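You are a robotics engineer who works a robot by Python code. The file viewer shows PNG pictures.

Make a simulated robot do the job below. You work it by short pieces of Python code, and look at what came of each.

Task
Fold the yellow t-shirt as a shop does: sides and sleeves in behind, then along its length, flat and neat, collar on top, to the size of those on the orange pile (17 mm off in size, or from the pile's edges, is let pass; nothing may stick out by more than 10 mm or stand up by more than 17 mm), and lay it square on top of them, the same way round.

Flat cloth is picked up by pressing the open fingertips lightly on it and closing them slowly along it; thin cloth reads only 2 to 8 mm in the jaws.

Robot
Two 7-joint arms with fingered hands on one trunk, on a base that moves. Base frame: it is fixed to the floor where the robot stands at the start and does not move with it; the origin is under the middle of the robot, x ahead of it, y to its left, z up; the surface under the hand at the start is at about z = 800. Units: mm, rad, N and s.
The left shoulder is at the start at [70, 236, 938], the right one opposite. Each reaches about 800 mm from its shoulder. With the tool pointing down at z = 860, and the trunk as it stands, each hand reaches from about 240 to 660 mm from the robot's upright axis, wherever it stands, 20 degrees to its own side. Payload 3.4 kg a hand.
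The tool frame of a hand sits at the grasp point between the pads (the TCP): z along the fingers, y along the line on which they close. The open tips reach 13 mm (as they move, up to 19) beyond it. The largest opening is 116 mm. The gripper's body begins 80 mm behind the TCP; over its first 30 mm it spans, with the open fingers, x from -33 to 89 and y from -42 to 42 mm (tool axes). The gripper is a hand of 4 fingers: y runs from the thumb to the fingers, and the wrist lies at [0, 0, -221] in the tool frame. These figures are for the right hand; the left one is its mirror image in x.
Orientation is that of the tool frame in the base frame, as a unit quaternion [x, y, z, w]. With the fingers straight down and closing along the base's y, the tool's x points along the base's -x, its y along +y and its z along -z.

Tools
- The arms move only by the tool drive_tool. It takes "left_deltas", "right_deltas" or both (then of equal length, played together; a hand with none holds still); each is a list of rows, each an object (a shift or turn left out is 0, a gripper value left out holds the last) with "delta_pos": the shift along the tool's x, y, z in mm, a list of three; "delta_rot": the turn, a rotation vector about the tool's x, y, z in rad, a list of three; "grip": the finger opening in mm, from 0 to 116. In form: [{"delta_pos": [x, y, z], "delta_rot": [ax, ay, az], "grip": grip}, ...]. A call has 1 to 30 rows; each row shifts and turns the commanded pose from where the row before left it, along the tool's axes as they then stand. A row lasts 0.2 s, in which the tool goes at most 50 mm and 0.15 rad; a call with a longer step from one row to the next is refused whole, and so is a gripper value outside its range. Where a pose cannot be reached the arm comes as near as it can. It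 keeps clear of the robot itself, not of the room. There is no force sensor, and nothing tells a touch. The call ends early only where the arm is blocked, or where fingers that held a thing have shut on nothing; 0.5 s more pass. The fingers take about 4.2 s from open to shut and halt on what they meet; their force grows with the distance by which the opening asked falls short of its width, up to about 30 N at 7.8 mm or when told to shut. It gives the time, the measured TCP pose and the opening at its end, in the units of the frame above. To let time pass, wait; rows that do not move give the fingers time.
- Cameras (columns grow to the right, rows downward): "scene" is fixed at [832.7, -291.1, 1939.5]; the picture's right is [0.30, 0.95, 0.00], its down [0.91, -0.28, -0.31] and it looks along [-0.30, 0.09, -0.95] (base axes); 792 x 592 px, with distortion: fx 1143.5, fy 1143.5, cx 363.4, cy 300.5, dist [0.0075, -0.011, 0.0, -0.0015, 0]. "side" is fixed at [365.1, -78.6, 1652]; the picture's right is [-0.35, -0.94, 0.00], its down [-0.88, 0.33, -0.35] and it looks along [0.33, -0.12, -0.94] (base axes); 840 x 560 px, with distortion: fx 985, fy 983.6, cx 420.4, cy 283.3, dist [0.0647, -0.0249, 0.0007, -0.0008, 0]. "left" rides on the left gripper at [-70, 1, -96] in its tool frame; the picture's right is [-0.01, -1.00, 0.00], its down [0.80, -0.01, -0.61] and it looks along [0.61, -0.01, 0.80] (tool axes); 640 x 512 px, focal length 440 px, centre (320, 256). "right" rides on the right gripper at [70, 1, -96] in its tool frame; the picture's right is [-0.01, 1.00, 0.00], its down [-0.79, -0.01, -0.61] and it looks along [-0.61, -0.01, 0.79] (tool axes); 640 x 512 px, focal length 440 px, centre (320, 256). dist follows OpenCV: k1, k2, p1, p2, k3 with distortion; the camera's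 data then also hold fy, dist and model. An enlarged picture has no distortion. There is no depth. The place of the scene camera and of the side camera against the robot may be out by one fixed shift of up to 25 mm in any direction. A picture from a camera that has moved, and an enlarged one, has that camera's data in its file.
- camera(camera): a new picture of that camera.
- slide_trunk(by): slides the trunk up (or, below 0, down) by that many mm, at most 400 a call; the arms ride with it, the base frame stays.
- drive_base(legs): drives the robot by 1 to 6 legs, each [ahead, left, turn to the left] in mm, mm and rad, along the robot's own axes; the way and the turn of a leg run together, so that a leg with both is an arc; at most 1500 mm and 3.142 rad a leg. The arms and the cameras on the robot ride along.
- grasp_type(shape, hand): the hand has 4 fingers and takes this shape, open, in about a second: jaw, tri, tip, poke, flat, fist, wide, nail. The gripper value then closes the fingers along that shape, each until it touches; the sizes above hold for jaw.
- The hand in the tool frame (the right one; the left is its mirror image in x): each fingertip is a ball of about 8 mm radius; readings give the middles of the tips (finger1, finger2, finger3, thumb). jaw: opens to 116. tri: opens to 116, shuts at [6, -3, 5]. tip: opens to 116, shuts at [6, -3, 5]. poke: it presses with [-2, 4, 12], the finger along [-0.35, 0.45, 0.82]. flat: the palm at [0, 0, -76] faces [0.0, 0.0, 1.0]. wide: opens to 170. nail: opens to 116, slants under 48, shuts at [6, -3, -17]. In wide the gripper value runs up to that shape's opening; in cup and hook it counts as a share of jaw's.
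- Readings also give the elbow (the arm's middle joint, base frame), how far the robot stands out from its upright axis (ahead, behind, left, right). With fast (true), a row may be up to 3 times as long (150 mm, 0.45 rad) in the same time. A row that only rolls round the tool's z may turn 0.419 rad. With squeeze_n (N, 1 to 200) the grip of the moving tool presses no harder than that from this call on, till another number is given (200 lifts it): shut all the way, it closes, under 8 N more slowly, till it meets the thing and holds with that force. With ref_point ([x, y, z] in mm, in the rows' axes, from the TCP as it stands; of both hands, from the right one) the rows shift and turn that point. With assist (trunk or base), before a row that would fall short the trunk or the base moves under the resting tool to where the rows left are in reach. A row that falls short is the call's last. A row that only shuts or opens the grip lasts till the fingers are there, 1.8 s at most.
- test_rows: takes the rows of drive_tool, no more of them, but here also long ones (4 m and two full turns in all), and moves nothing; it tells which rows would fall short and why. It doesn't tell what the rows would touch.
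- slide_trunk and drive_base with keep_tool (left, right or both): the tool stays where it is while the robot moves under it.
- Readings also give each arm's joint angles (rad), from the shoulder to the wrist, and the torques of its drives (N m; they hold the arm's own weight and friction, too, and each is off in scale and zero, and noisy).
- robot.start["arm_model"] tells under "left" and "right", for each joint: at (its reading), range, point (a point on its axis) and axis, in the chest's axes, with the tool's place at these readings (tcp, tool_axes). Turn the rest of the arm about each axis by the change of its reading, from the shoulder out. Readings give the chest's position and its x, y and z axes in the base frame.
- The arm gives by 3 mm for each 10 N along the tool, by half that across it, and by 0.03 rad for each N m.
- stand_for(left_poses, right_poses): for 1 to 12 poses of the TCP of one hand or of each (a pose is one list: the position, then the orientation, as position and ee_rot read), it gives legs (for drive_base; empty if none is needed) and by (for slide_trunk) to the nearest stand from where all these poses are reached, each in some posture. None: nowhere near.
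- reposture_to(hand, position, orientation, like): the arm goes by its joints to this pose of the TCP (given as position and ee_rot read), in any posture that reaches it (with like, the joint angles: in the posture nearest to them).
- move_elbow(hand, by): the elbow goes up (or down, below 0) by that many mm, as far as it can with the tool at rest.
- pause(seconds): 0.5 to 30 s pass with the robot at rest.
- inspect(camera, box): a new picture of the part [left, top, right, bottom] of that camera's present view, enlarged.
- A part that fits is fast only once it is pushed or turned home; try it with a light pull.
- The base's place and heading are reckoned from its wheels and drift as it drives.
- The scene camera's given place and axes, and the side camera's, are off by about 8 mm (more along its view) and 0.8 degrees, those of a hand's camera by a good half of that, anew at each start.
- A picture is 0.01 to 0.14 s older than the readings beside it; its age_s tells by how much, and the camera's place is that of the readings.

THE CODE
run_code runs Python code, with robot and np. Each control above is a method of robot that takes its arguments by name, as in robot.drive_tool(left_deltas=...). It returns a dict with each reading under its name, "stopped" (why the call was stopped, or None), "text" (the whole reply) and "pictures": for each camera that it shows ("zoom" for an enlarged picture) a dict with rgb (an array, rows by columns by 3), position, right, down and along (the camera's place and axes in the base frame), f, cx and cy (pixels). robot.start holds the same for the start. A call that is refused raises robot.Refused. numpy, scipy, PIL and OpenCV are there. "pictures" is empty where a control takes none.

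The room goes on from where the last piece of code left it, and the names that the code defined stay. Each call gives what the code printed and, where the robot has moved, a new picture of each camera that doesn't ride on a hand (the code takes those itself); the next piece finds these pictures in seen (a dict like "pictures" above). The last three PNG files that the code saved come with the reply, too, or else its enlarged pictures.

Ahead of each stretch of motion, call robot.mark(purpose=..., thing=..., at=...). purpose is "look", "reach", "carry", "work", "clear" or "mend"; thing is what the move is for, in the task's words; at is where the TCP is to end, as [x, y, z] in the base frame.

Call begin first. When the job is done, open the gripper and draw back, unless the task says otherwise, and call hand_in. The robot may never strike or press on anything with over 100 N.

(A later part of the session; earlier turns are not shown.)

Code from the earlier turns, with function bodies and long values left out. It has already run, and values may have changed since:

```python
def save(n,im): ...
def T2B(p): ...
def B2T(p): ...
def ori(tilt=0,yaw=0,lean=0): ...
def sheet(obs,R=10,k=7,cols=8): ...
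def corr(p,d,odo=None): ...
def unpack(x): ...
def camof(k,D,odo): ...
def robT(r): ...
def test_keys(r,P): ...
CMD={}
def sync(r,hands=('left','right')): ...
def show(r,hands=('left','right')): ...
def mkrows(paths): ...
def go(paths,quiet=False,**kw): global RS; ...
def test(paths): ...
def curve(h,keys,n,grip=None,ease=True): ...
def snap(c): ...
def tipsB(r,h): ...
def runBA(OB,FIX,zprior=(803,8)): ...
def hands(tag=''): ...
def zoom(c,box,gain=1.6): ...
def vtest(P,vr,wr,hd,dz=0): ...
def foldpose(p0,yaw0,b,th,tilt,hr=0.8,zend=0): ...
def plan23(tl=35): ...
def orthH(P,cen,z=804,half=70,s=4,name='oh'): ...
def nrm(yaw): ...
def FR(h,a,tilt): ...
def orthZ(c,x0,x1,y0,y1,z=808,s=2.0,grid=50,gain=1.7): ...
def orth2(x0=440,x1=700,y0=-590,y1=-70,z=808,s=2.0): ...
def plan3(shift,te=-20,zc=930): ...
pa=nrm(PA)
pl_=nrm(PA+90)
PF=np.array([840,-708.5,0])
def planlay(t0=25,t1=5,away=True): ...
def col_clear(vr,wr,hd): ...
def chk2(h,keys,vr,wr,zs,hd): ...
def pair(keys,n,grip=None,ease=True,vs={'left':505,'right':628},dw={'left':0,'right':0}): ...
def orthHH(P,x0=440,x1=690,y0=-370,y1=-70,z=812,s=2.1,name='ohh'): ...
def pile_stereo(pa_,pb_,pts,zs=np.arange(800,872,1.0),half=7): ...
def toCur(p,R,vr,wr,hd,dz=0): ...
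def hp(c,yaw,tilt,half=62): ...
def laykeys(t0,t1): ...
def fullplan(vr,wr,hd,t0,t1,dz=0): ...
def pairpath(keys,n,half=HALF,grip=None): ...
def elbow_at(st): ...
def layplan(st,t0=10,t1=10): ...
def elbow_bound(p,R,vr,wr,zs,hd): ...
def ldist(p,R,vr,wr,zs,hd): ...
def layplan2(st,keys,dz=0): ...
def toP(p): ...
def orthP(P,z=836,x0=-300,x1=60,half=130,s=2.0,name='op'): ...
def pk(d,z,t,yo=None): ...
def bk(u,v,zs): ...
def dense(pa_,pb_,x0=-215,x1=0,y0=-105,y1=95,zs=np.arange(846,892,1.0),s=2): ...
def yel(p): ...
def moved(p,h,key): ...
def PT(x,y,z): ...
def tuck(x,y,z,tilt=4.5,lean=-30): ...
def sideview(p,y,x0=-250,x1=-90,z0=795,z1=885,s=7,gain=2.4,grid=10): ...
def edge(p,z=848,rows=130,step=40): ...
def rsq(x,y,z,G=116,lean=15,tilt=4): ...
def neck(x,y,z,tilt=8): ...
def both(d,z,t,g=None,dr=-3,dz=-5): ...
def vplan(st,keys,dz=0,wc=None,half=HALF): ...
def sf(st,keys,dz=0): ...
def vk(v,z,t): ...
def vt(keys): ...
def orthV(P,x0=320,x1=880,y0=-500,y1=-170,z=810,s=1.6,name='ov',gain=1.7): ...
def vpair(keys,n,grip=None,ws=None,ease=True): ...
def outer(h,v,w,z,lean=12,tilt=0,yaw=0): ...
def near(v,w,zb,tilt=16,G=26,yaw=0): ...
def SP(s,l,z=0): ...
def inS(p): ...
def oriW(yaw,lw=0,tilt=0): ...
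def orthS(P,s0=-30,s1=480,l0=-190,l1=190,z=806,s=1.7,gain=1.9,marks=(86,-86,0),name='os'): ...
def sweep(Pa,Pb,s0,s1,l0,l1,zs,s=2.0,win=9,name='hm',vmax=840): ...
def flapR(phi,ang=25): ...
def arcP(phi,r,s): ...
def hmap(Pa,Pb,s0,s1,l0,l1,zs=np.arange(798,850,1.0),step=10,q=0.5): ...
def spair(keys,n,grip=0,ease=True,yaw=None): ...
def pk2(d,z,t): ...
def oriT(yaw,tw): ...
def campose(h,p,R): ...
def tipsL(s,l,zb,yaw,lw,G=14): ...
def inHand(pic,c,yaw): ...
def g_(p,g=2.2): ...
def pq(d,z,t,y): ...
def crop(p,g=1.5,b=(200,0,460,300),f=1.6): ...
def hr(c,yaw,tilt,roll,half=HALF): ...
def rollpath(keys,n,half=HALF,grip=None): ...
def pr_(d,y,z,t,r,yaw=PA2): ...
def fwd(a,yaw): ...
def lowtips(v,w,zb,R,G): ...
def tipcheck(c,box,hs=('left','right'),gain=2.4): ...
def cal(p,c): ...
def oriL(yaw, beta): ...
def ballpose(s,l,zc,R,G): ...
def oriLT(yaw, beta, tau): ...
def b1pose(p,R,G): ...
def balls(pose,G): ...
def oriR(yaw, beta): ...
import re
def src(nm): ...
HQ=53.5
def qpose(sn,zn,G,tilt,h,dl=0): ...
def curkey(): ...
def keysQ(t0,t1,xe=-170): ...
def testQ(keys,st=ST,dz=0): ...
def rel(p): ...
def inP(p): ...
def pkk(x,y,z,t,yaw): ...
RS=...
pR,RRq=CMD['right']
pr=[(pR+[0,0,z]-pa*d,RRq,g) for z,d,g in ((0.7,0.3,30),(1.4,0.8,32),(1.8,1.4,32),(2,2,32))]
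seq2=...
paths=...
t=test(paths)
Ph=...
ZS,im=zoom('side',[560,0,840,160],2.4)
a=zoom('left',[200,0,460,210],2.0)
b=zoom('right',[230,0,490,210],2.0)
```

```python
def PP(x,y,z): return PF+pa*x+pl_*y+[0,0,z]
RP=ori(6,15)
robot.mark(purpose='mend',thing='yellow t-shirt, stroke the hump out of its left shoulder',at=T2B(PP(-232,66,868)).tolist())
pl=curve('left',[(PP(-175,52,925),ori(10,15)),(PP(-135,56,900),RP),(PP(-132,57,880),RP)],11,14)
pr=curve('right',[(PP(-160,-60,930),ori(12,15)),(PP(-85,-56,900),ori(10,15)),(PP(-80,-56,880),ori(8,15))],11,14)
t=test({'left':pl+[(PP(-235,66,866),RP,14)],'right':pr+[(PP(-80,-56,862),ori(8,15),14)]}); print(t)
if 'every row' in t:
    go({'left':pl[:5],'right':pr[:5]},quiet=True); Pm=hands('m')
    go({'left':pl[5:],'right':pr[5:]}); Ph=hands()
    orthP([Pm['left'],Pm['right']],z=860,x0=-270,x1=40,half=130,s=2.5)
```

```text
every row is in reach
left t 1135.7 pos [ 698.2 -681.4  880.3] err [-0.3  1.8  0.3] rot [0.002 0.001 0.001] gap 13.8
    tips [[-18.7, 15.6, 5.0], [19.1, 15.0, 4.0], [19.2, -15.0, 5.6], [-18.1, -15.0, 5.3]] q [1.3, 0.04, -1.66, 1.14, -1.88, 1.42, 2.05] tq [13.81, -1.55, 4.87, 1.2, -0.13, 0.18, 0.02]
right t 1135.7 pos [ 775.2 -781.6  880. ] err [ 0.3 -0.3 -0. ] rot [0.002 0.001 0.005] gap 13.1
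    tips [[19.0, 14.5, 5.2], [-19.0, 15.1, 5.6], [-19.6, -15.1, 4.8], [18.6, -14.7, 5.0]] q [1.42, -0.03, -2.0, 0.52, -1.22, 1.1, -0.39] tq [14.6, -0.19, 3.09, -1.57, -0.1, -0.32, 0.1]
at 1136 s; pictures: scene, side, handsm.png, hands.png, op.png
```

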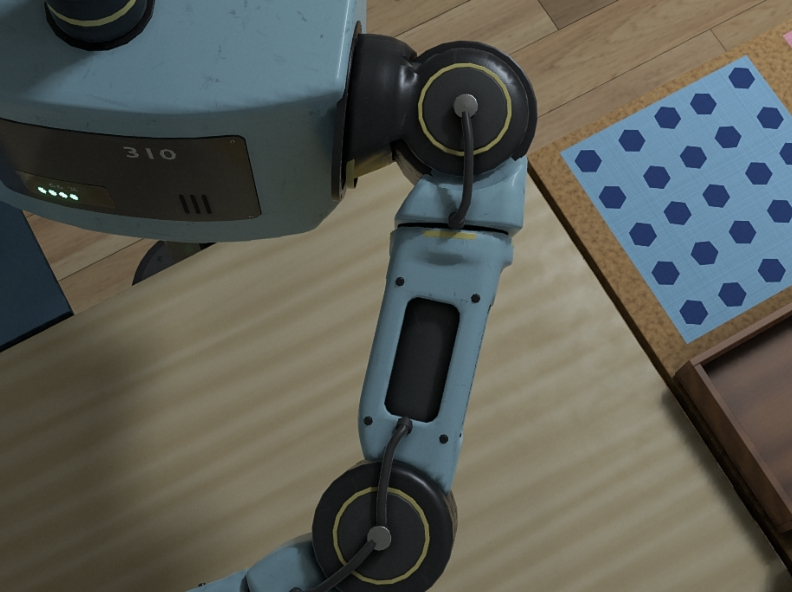

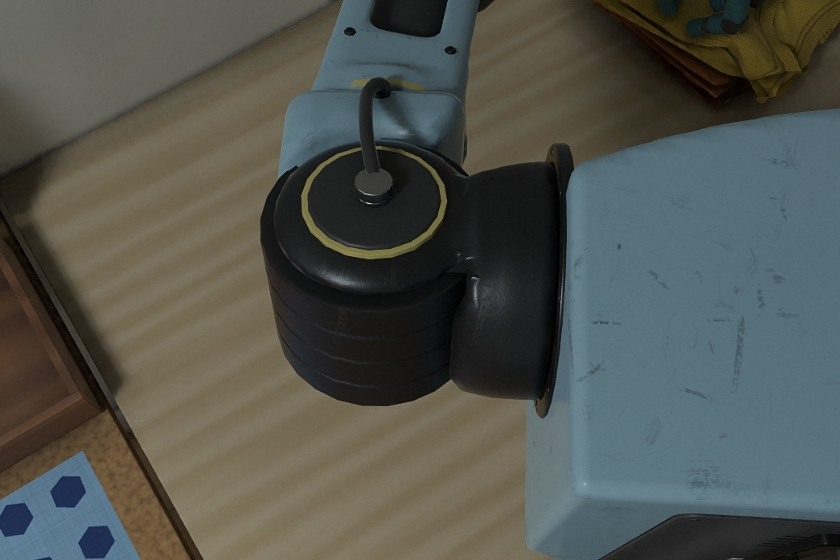

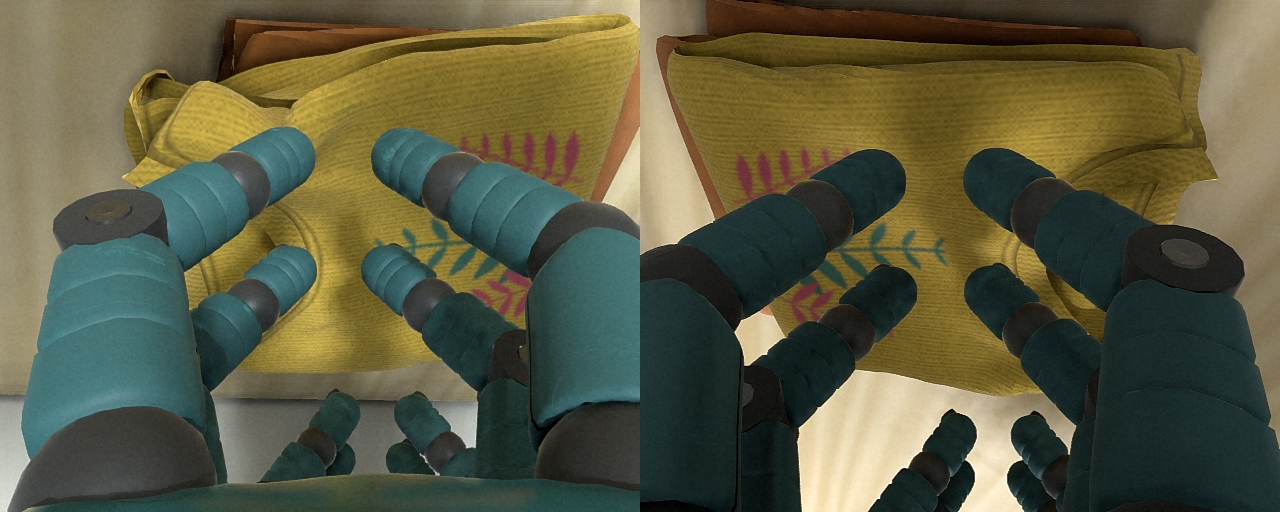

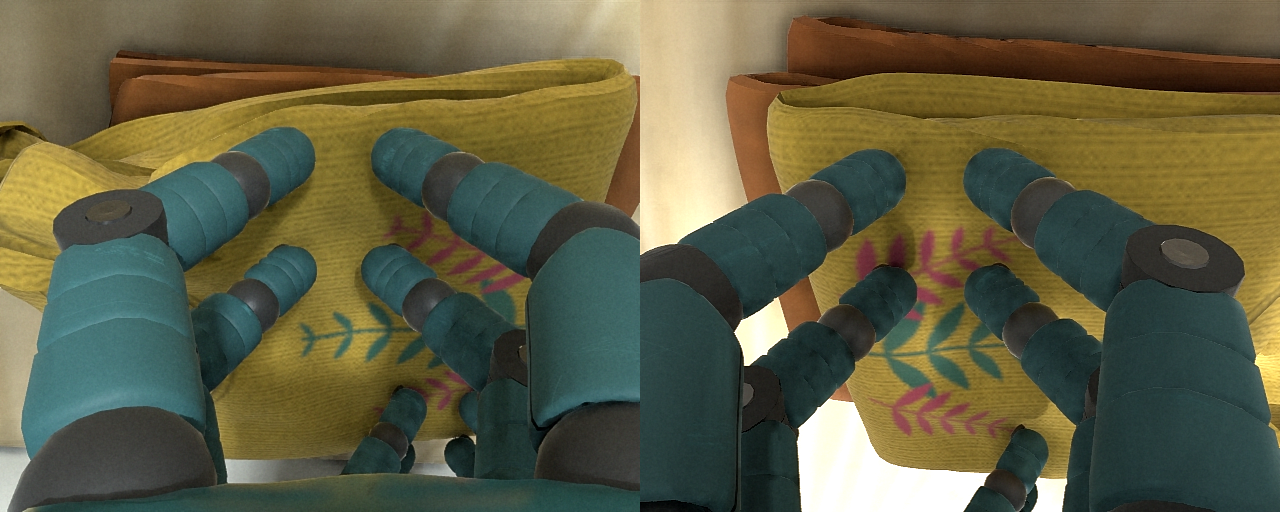

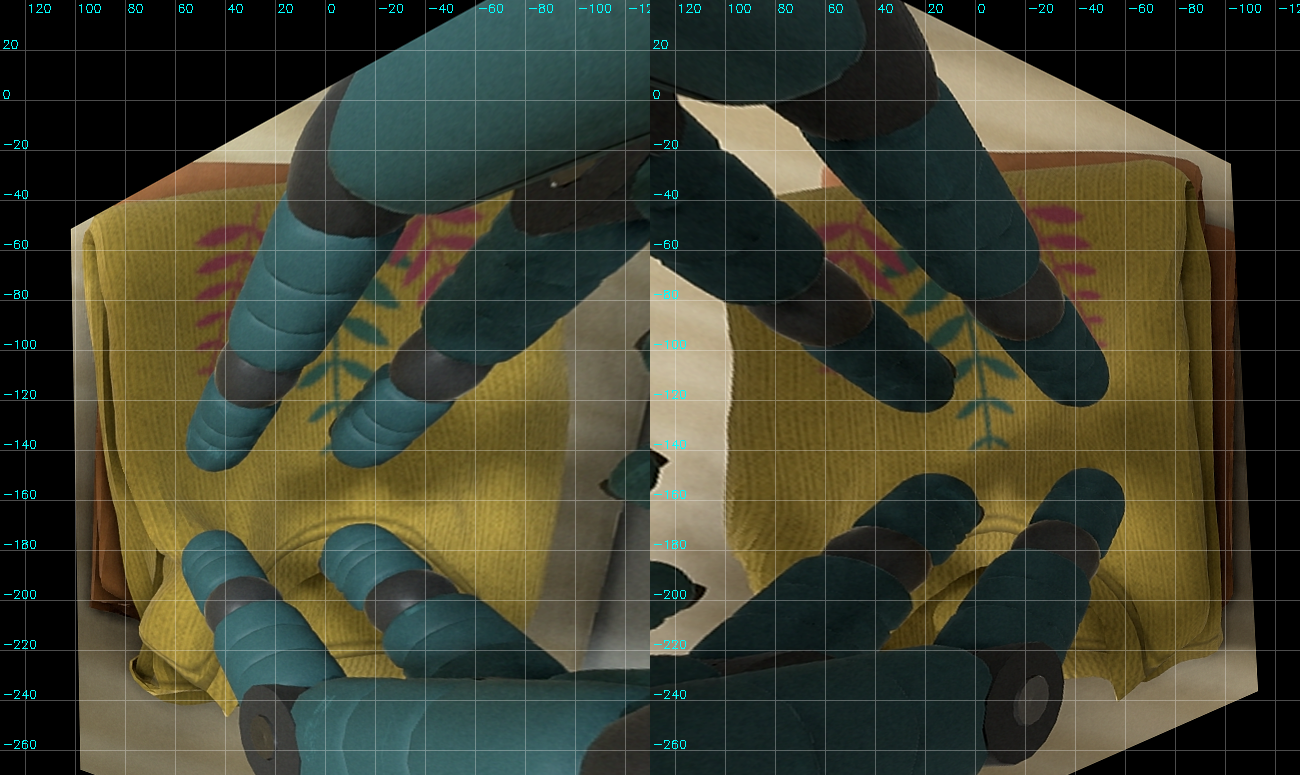

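```python
pr=curve('right',[(PP(-80,-56,863),ori(8,15))],4,14)
pl=curve('left',[(PP(-134,58,871),RP)],4,14)
go({'left':pl,'right':pr},quiet=True)
pl=curve('left',[(PP(-155,59,869),RP),(PP(-182,61,868),RP)],7,14)
go({'left':pl}); show(RS,['right']); Ph=hands(); ZS,im=zoom('side',[640,0,840,130],2.4); save('zs',im)
```

```text
left t 1140.0 pos [ 648.7 -689.6  868.3] err [-0.2  1.1  0.3] rot [-0.001 -0.002  0.001] gap 13.8
    tips [[-18.6, 15.0, 3.9], [19.1, 15.0, 4.0], [19.2, -15.0, 5.6], [-18.1, -15.0, 5.3]] q [1.26, -0.04, -1.68, 1.16, -1.91, 1.42, 2.15] tq [12.66, -1.44, 5.17, 1.4, 0.02, 0.03, -0.06]
right t 1140.0 pos [ 776.1 -781.8  866.5] err [ 1.2 -0.5  3.5] rot [0.001 0.003 0.003] gap 13.0
    tips [[18.6, 15.0, 5.2], [-18.2, 14.3, 5.2], [-18.4, -14.8, 4.6], [18.6, -14.7, 5.0]] q [1.36, -0.11, -1.98, 0.35, -1.21, 1.12, -0.47] tq [10.13, -1.4, 1.86, -0.58, 0.09, -0.26, 0.05]
at 1140 s; pictures: scene, side, hands.png, zs.png
```

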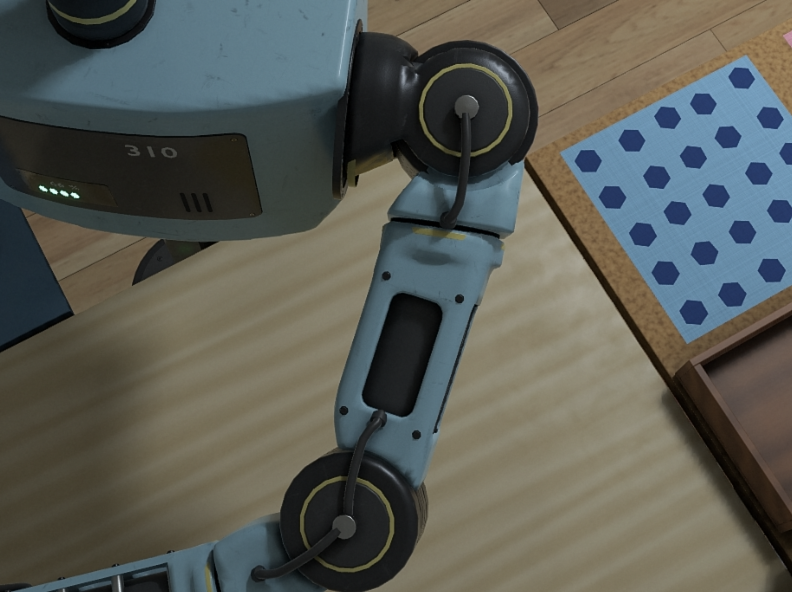

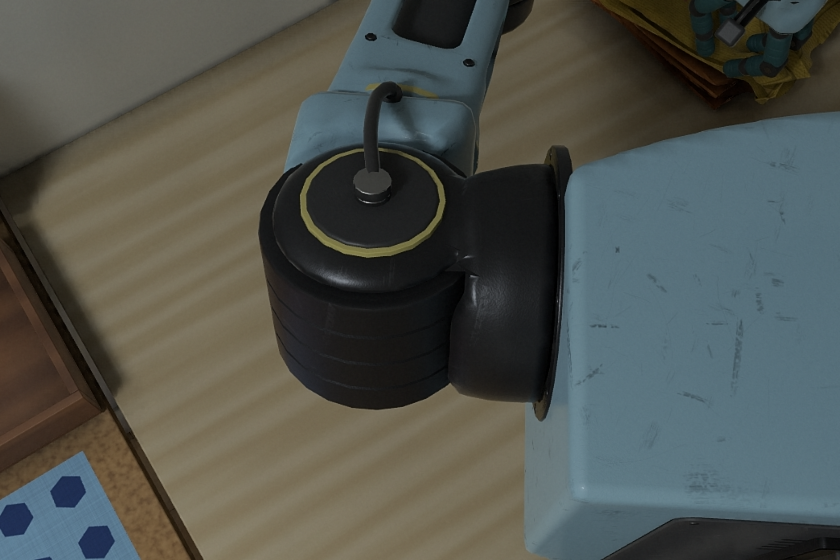

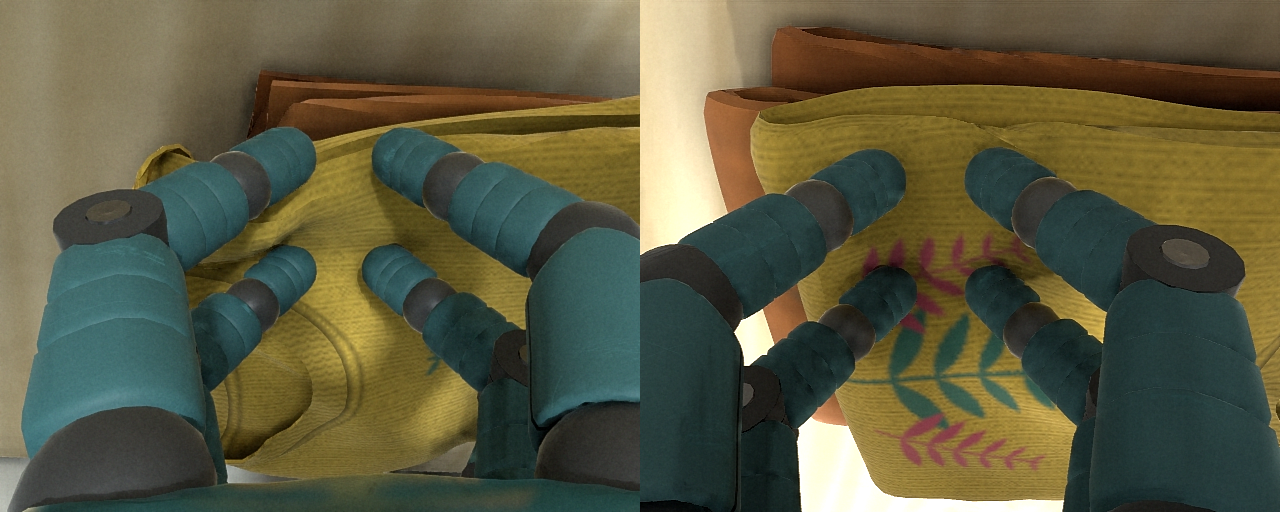

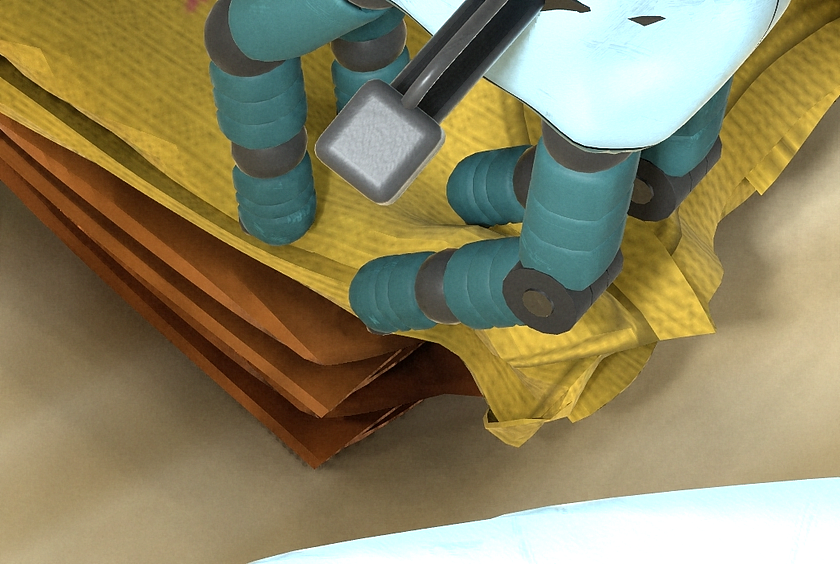

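```python
pl=curve('left',[(PP(-200,64,867),RP),(PP(-222,69,865.5),RP),(PP(-236,72,866),RP),(PP(-240,72,880),RP),(PP(-225,66,915),ori(9,15))],15,14)
t=test({'left':pl}); print(t)
if 'every row' in t:
    go({'left':pl[:9]},quiet=True); Lm=snap('left')
    pr=curve('right',[(PP(-82,-56,890),ori(11,15)),(PP(-90,-56,915),ori(14,15))],6,14)
    go({'left':pl[9:],'right':pr}); Ph=hands(); ZS,im=zoom('side',[640,0,840,130],2.4); save('zs',im)
    orthP([Ph['left'],Ph['right']],z=856,x0=-270,x1=40,half=130,s=2.5)
```

```text
left hand would fall short: row 10, 11, 12, 13, 14, 15 (row 10: the arm would meet the other arm; short by 7.0 mm and 0.017 rad; the last pose is in reach with the trunk moved by 50.0 mm; with assist the robot looks for a place from which the rows are in reach)
at 1140 s; pictures: scene, side
```

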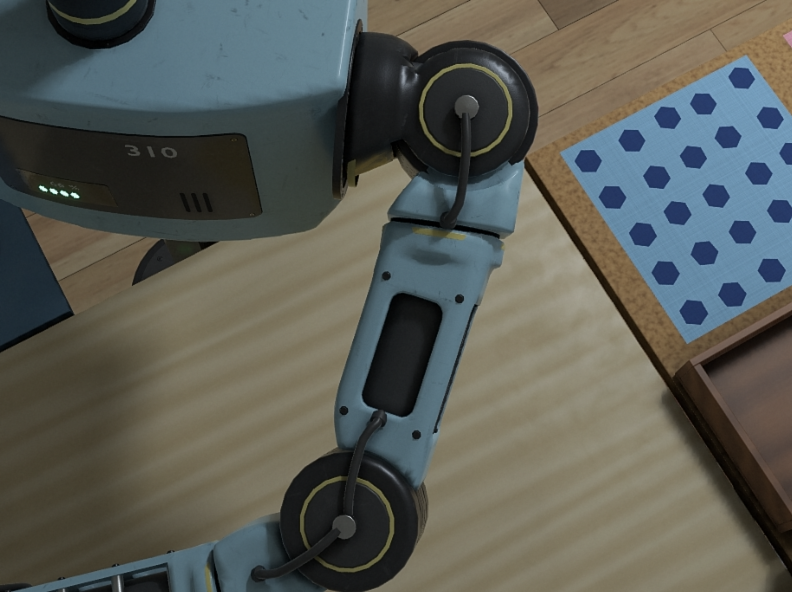

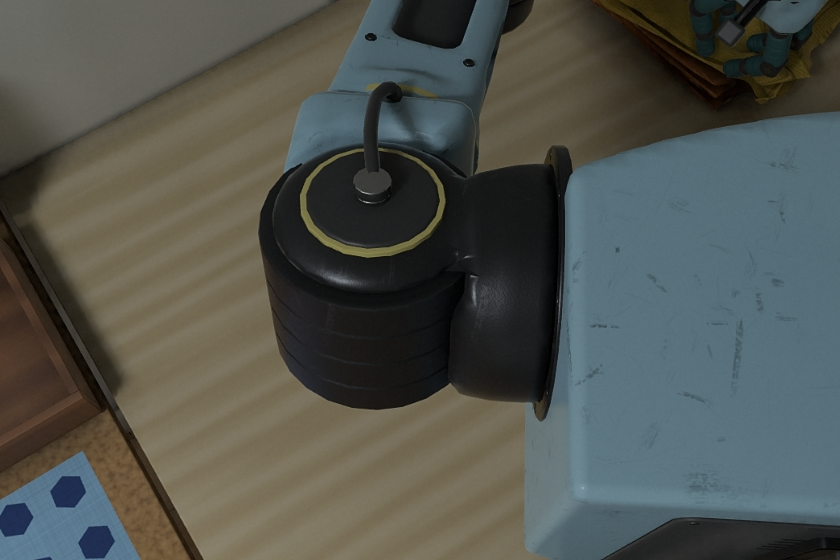

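```python
pl1=curve('left',[(PP(-200,64,867),RP),(PP(-222,70,865.5),ori(5,15)),(PP(-236,75,866),ori(3,15))],8,14)
sv=dict(CMD); CMD['left']=pl1[-1][:2]
pl2=curve('left',[(PP(-238,76,882),ori(3,15)),(PP(-215,68,915),ori(6,15)),(PP(-165,58,935),ori(12,15))],10,20)
pr2=curve('right',[(PP(-84,-57,885),ori(10,15)),(PP(-110,-60,920),ori(12,15)),(PP(-150,-62,935),ori(13,15))],10,20)
CMD.update(sv)
t=test({'left':pl1+pl2,'right':[CMD['right']+(14,)]*8+pr2}); print(t)
if 'every row' in t:
    go({'left':pl1},quiet=True)
    if not RS['stopped']:
        go({'left':pl2,'right':pr2}); Ph=hands(); ZS,im=zoom('side',[640,0,840,130],2.4); save('zs',im)
        orthP([Ph['left'],Ph['right']],z=856,x0=-270,x1=40,half=130,s=2.5)
```

```text
every row is in reach
left t 1145.5 pos [ 666.5 -689.5  935.4] err [0.4 0.2 0.4] rot [0.001 0.005 0.002] gap 19.4
    tips [[-19.7, 18.0, 4.2], [19.3, 17.5, 4.9], [18.7, -16.7, 3.9], [-18.6, -18.4, 5.2]] q [1.4, -0.03, -1.65, 1.24, -1.88, 1.57, 2.19] tq [13.93, -1.62, 5.41, 0.73, -0.29, 0.18, 0.03]
right t 1145.5 pos [ 707.6 -803.   935.4] err [-0.5  0.1  0.4] rot [ 0.003  0.003 -0.004] gap 19.8
    tips [[18.7, 16.9, 5.4], [-18.9, 18.0, 5.3], [-19.8, -18.1, 4.9], [18.6, -18.1, 5.6]] q [1.68, 0.45, -2.04, 1.3, -1.32, 0.97, -0.12] tq [12.91, -0.74, 6.01, -1.61, 0.02, -0.22, 0.0]
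at 1145 s; pictures: scene, side, hands.png, zs.png, op.png
```

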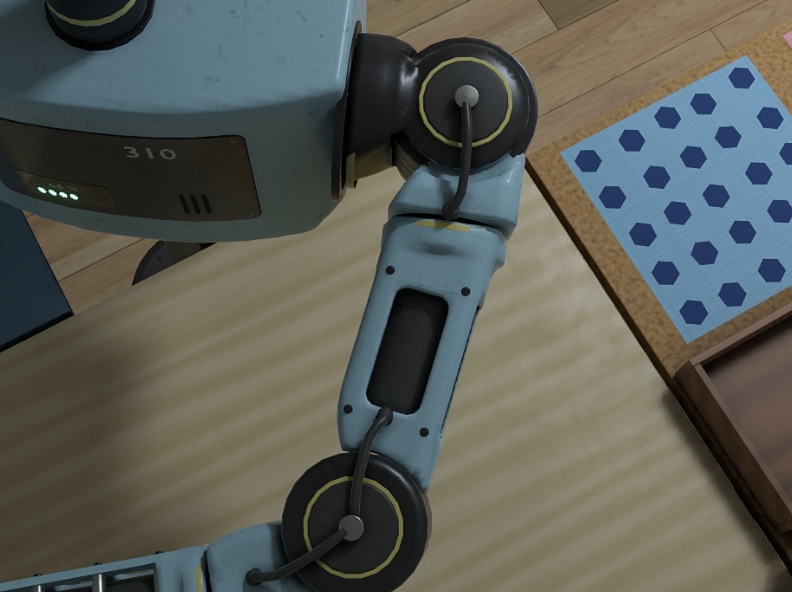

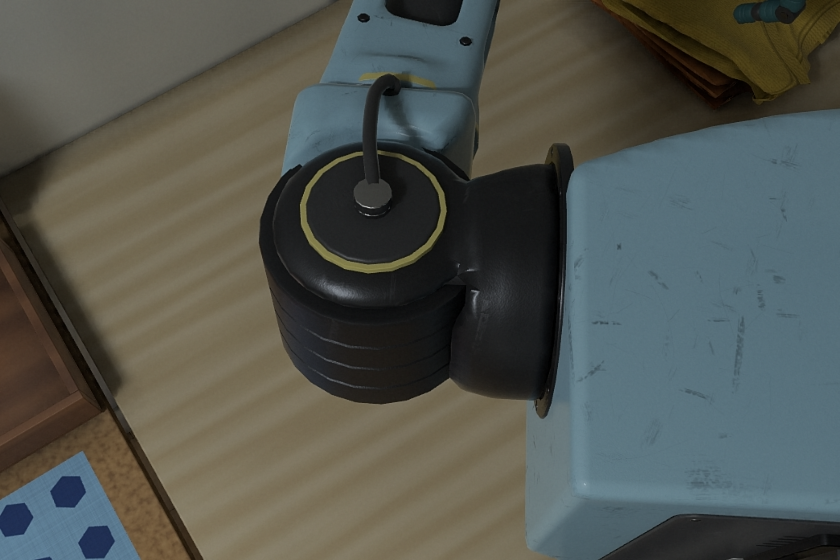

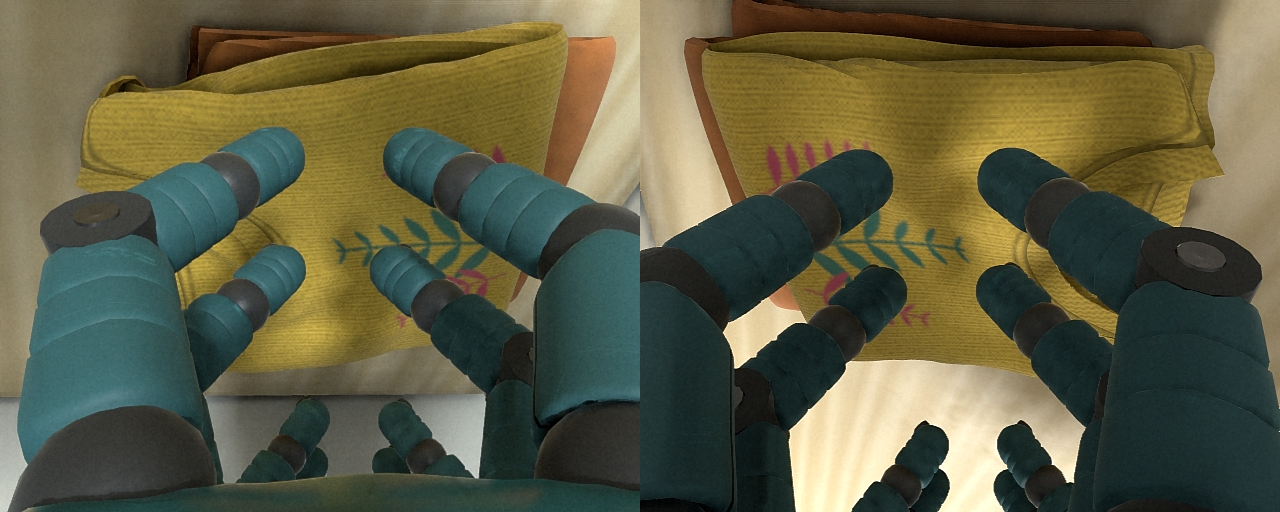

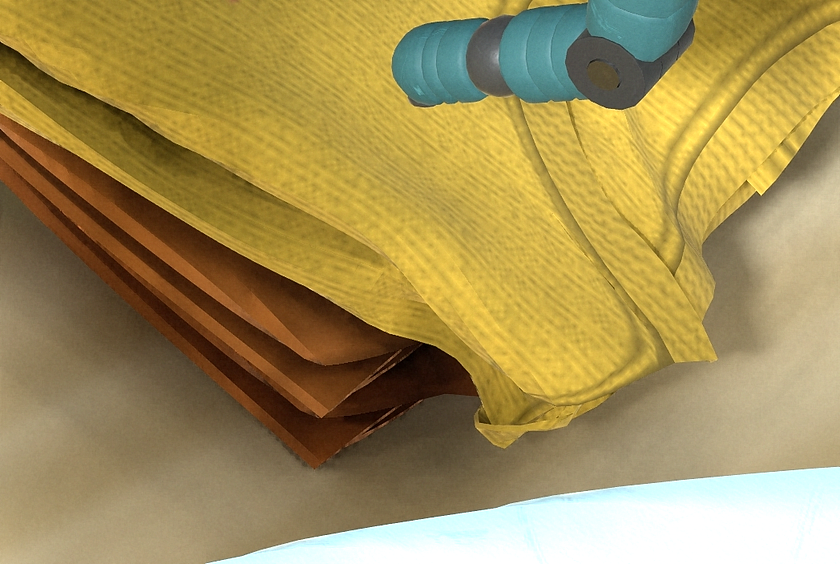

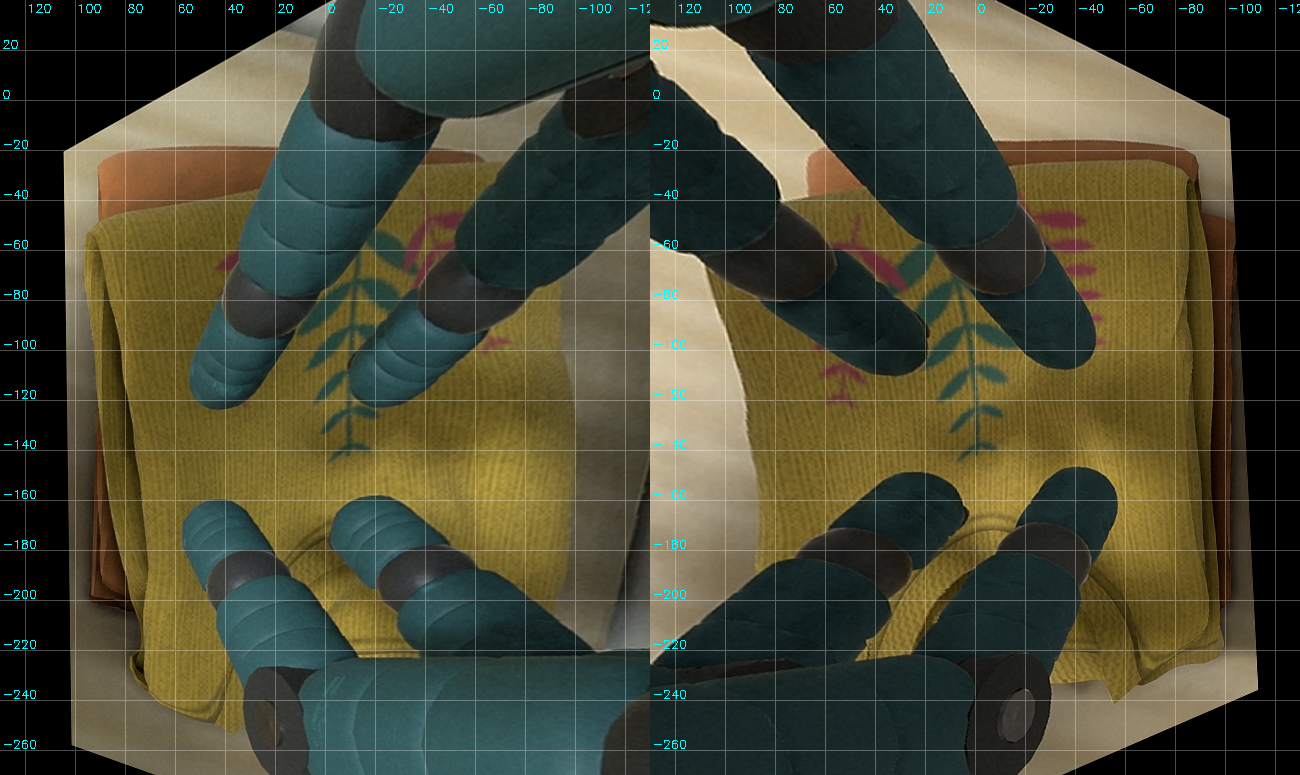

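```python
def tnose(st,dz,t0,t1=18):
    K={'left':[(PP(-100,57,915),ori(10,18)),(PP(-52,57,880),ori(t0,20)),(PP(-52,57,864),ori(t0,20)),(PP(-30,55,885),ori((t0+t1)/2,17)),(PP(-6,53,866),ori(t1,14.5))],
       'right':[(PP(-85,-56,915),ori(12,18)),(PP(-36,-54,880),ori(t0,20)),(PP(-36,-54,864),ori(t0,20)),(PP(-22,-56,885),ori((t0+t1)/2,17)),(PP(-6,-59,866),ori(t1,14.5))]}
    t=test({h:[toCur(*k,*st,dz)+(20,) for k in K[h]] for h in K})
    if 'every row' in t: return 'OK'
    return ' | '.join(re.sub(r'; (no clear|another|the last|it does|with assist).*','',l).replace(' hand would fall short','') for l in t.split('\n'))
v0,w0,_,h0=robT(RS)
for hd in (h0,-31,-27,-24):
    v=v0 if hd==h0 else 300+col_clear(300,-370,hd)[0]-23
    for dz in (0,-80):
        print(round(hd),round(v),dz,[ (t0,tnose((v,w0,hd),dz,t0)[:95]) for t0 in (2,8,14)])
Z1,i1=zoom('scene',[0,0,420,300],2.2); save('zc',i1)
```

```text
-36 303 0 [(2, 'right: row 2, 3, 4, 5 (row 2: the arm is stretched; short by 37.0 mm and 0.105 rad'), (8, 'right: row 2, 3, 4, 5 (row 2: the arm is stretched; short by 30.0 mm and 0.035 rad'), (14, 'right: row 2, 3, 4, 5 (row 2: the arm is stretched; short by 18.0 mm and 0.017 rad')]
-36 303 -80 [(2, 'right: row 2, 3, 4, 5 (row 2: the arm is stretched; short by 27.0 mm and 0.087 rad'), (8, 'right: row 2, 3, 4, 5 (row 2: the arm is stretched; short by 17.0 mm and 0.017 rad'), (14, 'right: row 4, 5 (row 4: the arm is stretched; short by 18.0 mm and 0.035 rad')]
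-31 316 0 [(2, 'right: row 2, 3 (row 2: the arm is stretched; short by 10.0 mm and 0.035 rad'), (8, 'OK'), (14, 'OK')]
-31 316 -80 [(2, 'OK'), (8, 'OK'), (14, 'OK')]
-27 326 0 [(2, 'OK'), (8, 'OK'), (14, 'OK')]
-27 326 -80 [(2, 'OK'), (8, 'OK'), (14, 'OK')]
-24 333 0 [(2, "left: row 3, 4, 5 (row 3: the arm would meet the robot's body; short by 11.0 mm and 0.0 rad"), (8, "left: row 3, 4, 5 (row 3: the arm would meet the robot's body; short by 12.0 mm and 0.0 rad"), (14, "left: row 2, 3, 4, 5 (row 2: the arm would meet the robot's body; short by 6.0 mm and 0.0 rad")]
-24 333 -80 [(2, 'OK'), (8, 'OK'), (14, 'OK')]
at 1145 s; pictures: scene, side, zc.png
```

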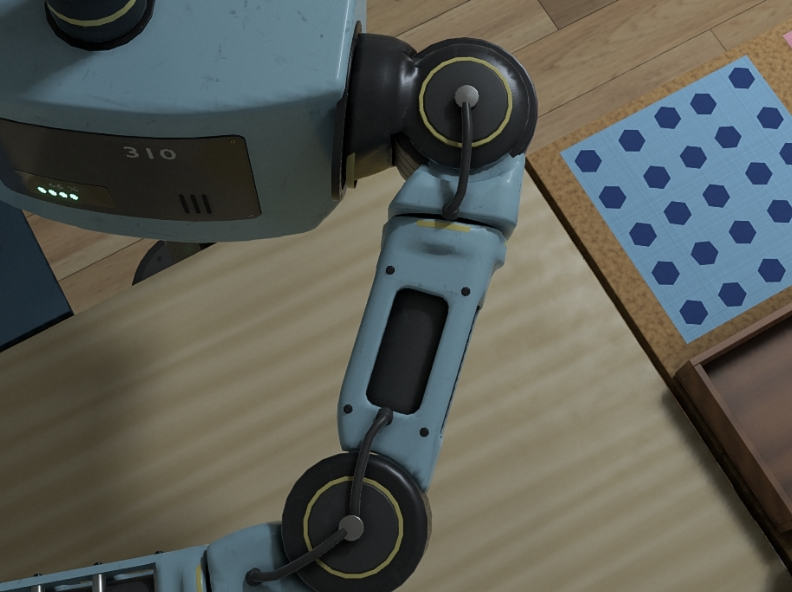

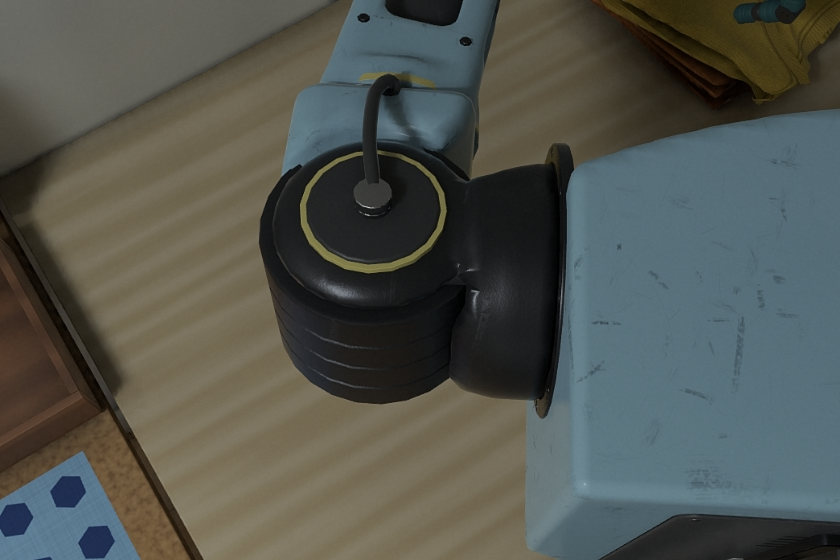

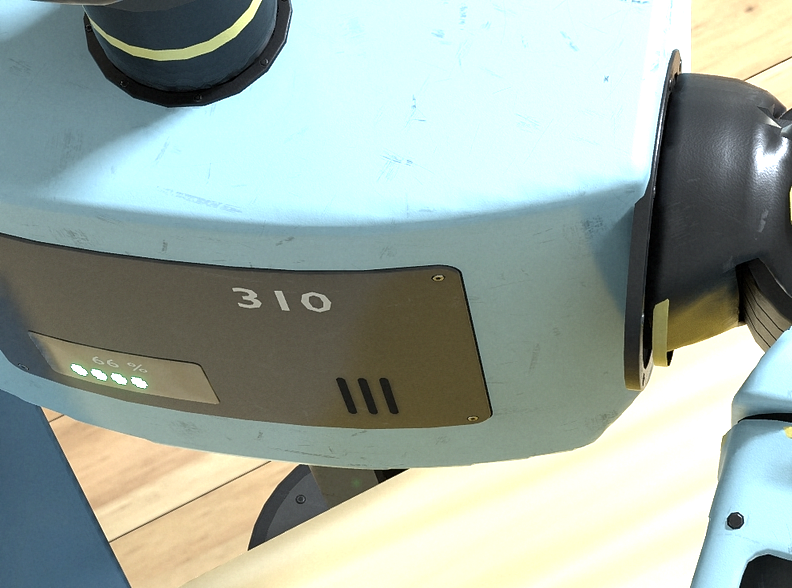

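```python
for n in ['sync','show','go','test','curve','ori','PP','inP','pkk','hp','pairpath','curkey','toCur','robT','leg_to','col_clear','elbow_at','hands','snap','zoom','orthP','toP','pile_stereo','tnose']:
    try:
        print('#',n); r=src(n)
        if r: print(r)
    except Exception as e:
        print('ERR',n,e)
```

```text
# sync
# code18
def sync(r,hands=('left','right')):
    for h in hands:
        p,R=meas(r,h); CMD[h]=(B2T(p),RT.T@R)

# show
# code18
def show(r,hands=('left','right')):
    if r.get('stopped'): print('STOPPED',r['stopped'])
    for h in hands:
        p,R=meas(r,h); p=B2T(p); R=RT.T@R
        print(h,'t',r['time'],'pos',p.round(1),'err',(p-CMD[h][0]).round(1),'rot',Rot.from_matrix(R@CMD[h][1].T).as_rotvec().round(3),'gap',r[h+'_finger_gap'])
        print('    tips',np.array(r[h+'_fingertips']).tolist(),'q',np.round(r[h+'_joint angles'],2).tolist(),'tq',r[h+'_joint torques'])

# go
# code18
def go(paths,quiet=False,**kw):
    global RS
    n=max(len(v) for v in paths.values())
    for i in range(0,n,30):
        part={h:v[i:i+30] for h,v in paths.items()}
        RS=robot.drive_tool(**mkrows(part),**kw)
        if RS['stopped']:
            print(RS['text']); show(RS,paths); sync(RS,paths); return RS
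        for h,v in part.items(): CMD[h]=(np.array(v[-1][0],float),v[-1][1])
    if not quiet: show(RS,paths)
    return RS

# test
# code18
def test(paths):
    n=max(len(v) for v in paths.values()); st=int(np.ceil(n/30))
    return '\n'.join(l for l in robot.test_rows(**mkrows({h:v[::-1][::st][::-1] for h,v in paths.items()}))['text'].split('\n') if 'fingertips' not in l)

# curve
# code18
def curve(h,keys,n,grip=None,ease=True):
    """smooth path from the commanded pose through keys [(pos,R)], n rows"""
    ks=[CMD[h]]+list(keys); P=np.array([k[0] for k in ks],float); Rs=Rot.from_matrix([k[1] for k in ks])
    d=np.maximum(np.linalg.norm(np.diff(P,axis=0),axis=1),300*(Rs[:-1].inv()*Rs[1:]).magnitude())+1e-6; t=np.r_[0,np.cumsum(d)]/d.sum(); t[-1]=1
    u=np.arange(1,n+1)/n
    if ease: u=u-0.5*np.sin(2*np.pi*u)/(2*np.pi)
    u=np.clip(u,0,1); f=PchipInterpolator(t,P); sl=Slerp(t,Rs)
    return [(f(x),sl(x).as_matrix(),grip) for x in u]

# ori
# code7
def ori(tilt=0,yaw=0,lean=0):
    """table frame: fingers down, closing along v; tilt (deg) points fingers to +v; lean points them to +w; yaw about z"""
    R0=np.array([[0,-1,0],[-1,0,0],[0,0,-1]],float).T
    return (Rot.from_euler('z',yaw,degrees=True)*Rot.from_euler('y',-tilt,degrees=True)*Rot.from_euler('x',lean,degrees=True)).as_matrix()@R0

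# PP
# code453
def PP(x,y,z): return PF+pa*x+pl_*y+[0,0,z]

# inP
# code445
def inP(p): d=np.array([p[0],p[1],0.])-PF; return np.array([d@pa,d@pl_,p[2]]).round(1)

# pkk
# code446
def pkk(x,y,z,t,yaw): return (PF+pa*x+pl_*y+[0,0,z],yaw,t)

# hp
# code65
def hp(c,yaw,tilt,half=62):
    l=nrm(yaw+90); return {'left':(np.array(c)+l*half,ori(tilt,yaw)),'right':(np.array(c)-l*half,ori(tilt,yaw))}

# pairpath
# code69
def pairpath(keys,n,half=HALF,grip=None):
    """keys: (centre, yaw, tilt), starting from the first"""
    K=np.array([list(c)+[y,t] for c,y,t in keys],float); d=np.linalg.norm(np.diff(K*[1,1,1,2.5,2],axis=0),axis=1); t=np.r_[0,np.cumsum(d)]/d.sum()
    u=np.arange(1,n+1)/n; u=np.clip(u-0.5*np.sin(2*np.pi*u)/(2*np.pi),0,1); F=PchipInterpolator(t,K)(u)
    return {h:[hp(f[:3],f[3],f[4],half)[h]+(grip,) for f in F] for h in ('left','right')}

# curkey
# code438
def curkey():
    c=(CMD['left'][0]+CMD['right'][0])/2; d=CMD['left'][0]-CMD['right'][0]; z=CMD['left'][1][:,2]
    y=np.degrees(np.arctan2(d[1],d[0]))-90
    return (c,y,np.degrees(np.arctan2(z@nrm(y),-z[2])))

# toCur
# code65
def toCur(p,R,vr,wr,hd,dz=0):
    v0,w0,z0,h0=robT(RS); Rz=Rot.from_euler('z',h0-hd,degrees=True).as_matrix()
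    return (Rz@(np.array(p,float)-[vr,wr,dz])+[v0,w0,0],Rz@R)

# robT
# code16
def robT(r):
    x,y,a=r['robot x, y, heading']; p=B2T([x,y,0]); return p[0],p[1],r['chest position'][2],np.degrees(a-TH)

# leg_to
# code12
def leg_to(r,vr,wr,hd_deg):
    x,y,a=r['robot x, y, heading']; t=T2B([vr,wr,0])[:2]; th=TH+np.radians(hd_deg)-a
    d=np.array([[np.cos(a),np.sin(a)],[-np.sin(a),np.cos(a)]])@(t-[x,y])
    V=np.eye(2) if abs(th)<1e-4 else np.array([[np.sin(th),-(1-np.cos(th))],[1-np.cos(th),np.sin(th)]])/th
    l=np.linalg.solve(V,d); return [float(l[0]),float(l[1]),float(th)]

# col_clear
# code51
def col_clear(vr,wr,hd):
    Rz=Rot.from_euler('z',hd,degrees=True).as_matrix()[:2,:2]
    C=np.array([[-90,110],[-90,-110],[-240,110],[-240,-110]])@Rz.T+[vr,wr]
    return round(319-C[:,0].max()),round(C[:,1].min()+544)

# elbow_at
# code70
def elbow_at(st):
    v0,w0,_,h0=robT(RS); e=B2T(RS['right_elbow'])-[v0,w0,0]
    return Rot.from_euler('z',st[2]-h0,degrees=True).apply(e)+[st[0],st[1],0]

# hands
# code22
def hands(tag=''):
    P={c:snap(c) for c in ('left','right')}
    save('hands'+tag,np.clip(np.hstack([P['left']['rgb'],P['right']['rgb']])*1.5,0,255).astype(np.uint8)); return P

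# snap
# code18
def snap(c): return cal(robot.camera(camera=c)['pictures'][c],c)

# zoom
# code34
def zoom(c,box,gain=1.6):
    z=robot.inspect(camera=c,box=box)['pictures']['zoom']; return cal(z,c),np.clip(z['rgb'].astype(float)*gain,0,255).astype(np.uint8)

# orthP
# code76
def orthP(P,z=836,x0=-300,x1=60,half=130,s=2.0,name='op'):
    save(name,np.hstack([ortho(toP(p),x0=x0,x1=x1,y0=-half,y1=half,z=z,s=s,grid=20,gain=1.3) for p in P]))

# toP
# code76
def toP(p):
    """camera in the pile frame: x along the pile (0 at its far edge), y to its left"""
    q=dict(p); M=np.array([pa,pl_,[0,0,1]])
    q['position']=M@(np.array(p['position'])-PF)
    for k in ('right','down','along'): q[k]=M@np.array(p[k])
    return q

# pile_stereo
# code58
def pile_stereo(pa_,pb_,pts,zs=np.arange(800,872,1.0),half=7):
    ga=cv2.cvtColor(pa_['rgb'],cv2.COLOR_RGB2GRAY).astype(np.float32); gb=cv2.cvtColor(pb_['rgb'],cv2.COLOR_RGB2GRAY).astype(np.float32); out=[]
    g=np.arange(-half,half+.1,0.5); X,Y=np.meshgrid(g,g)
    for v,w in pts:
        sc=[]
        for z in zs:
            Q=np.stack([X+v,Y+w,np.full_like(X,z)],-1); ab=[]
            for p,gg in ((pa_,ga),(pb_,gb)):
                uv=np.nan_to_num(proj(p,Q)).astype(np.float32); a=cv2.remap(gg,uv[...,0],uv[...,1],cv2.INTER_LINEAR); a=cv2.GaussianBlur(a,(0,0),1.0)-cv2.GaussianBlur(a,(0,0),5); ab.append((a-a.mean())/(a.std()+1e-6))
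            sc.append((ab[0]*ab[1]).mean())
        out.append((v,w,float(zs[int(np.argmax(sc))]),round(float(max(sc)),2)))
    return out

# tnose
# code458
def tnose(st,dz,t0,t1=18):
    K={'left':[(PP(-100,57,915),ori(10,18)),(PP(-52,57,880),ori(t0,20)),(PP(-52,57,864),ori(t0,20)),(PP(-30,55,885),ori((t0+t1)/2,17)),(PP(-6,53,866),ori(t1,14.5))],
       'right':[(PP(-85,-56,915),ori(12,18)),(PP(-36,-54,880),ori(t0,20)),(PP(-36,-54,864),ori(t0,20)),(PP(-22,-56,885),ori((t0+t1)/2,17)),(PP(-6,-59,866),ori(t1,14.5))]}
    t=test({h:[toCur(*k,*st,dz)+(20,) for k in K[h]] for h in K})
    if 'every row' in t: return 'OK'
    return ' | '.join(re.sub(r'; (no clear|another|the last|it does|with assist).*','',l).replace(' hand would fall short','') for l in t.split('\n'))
at 1145 s; pictures: none, as the robot has not moved
```

```python
Ph=hands()
orthP([Ph['left'],Ph['right']],z=856,x0=-270,x1=40,half=130,s=2.5)
zs,im=zoom('side',[560,0,840,160]); save('zs',im)
print(robT(RS),curkey())
for h in CMD: print(h,inP(CMD[h][0]))
print(PF,pa,pl_)
```

```text
(np.float64(302.70770975512943), np.float64(-366.8057557547377), 1244.8, np.float64(-36.364227395494574)) (array([ 687.118, -746.412,  935.   ]), np.float64(20.325016348901784), np.float64(11.949703142258135))
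left [-165.   58.  935.]
right [-150.  -62.  935.]
[ 840.  -708.5    0. ] [0.974 0.228 0.   ] [-0.228  0.974  0.   ]
at 1145 s; pictures: hands.png, op.png, zs.png
```

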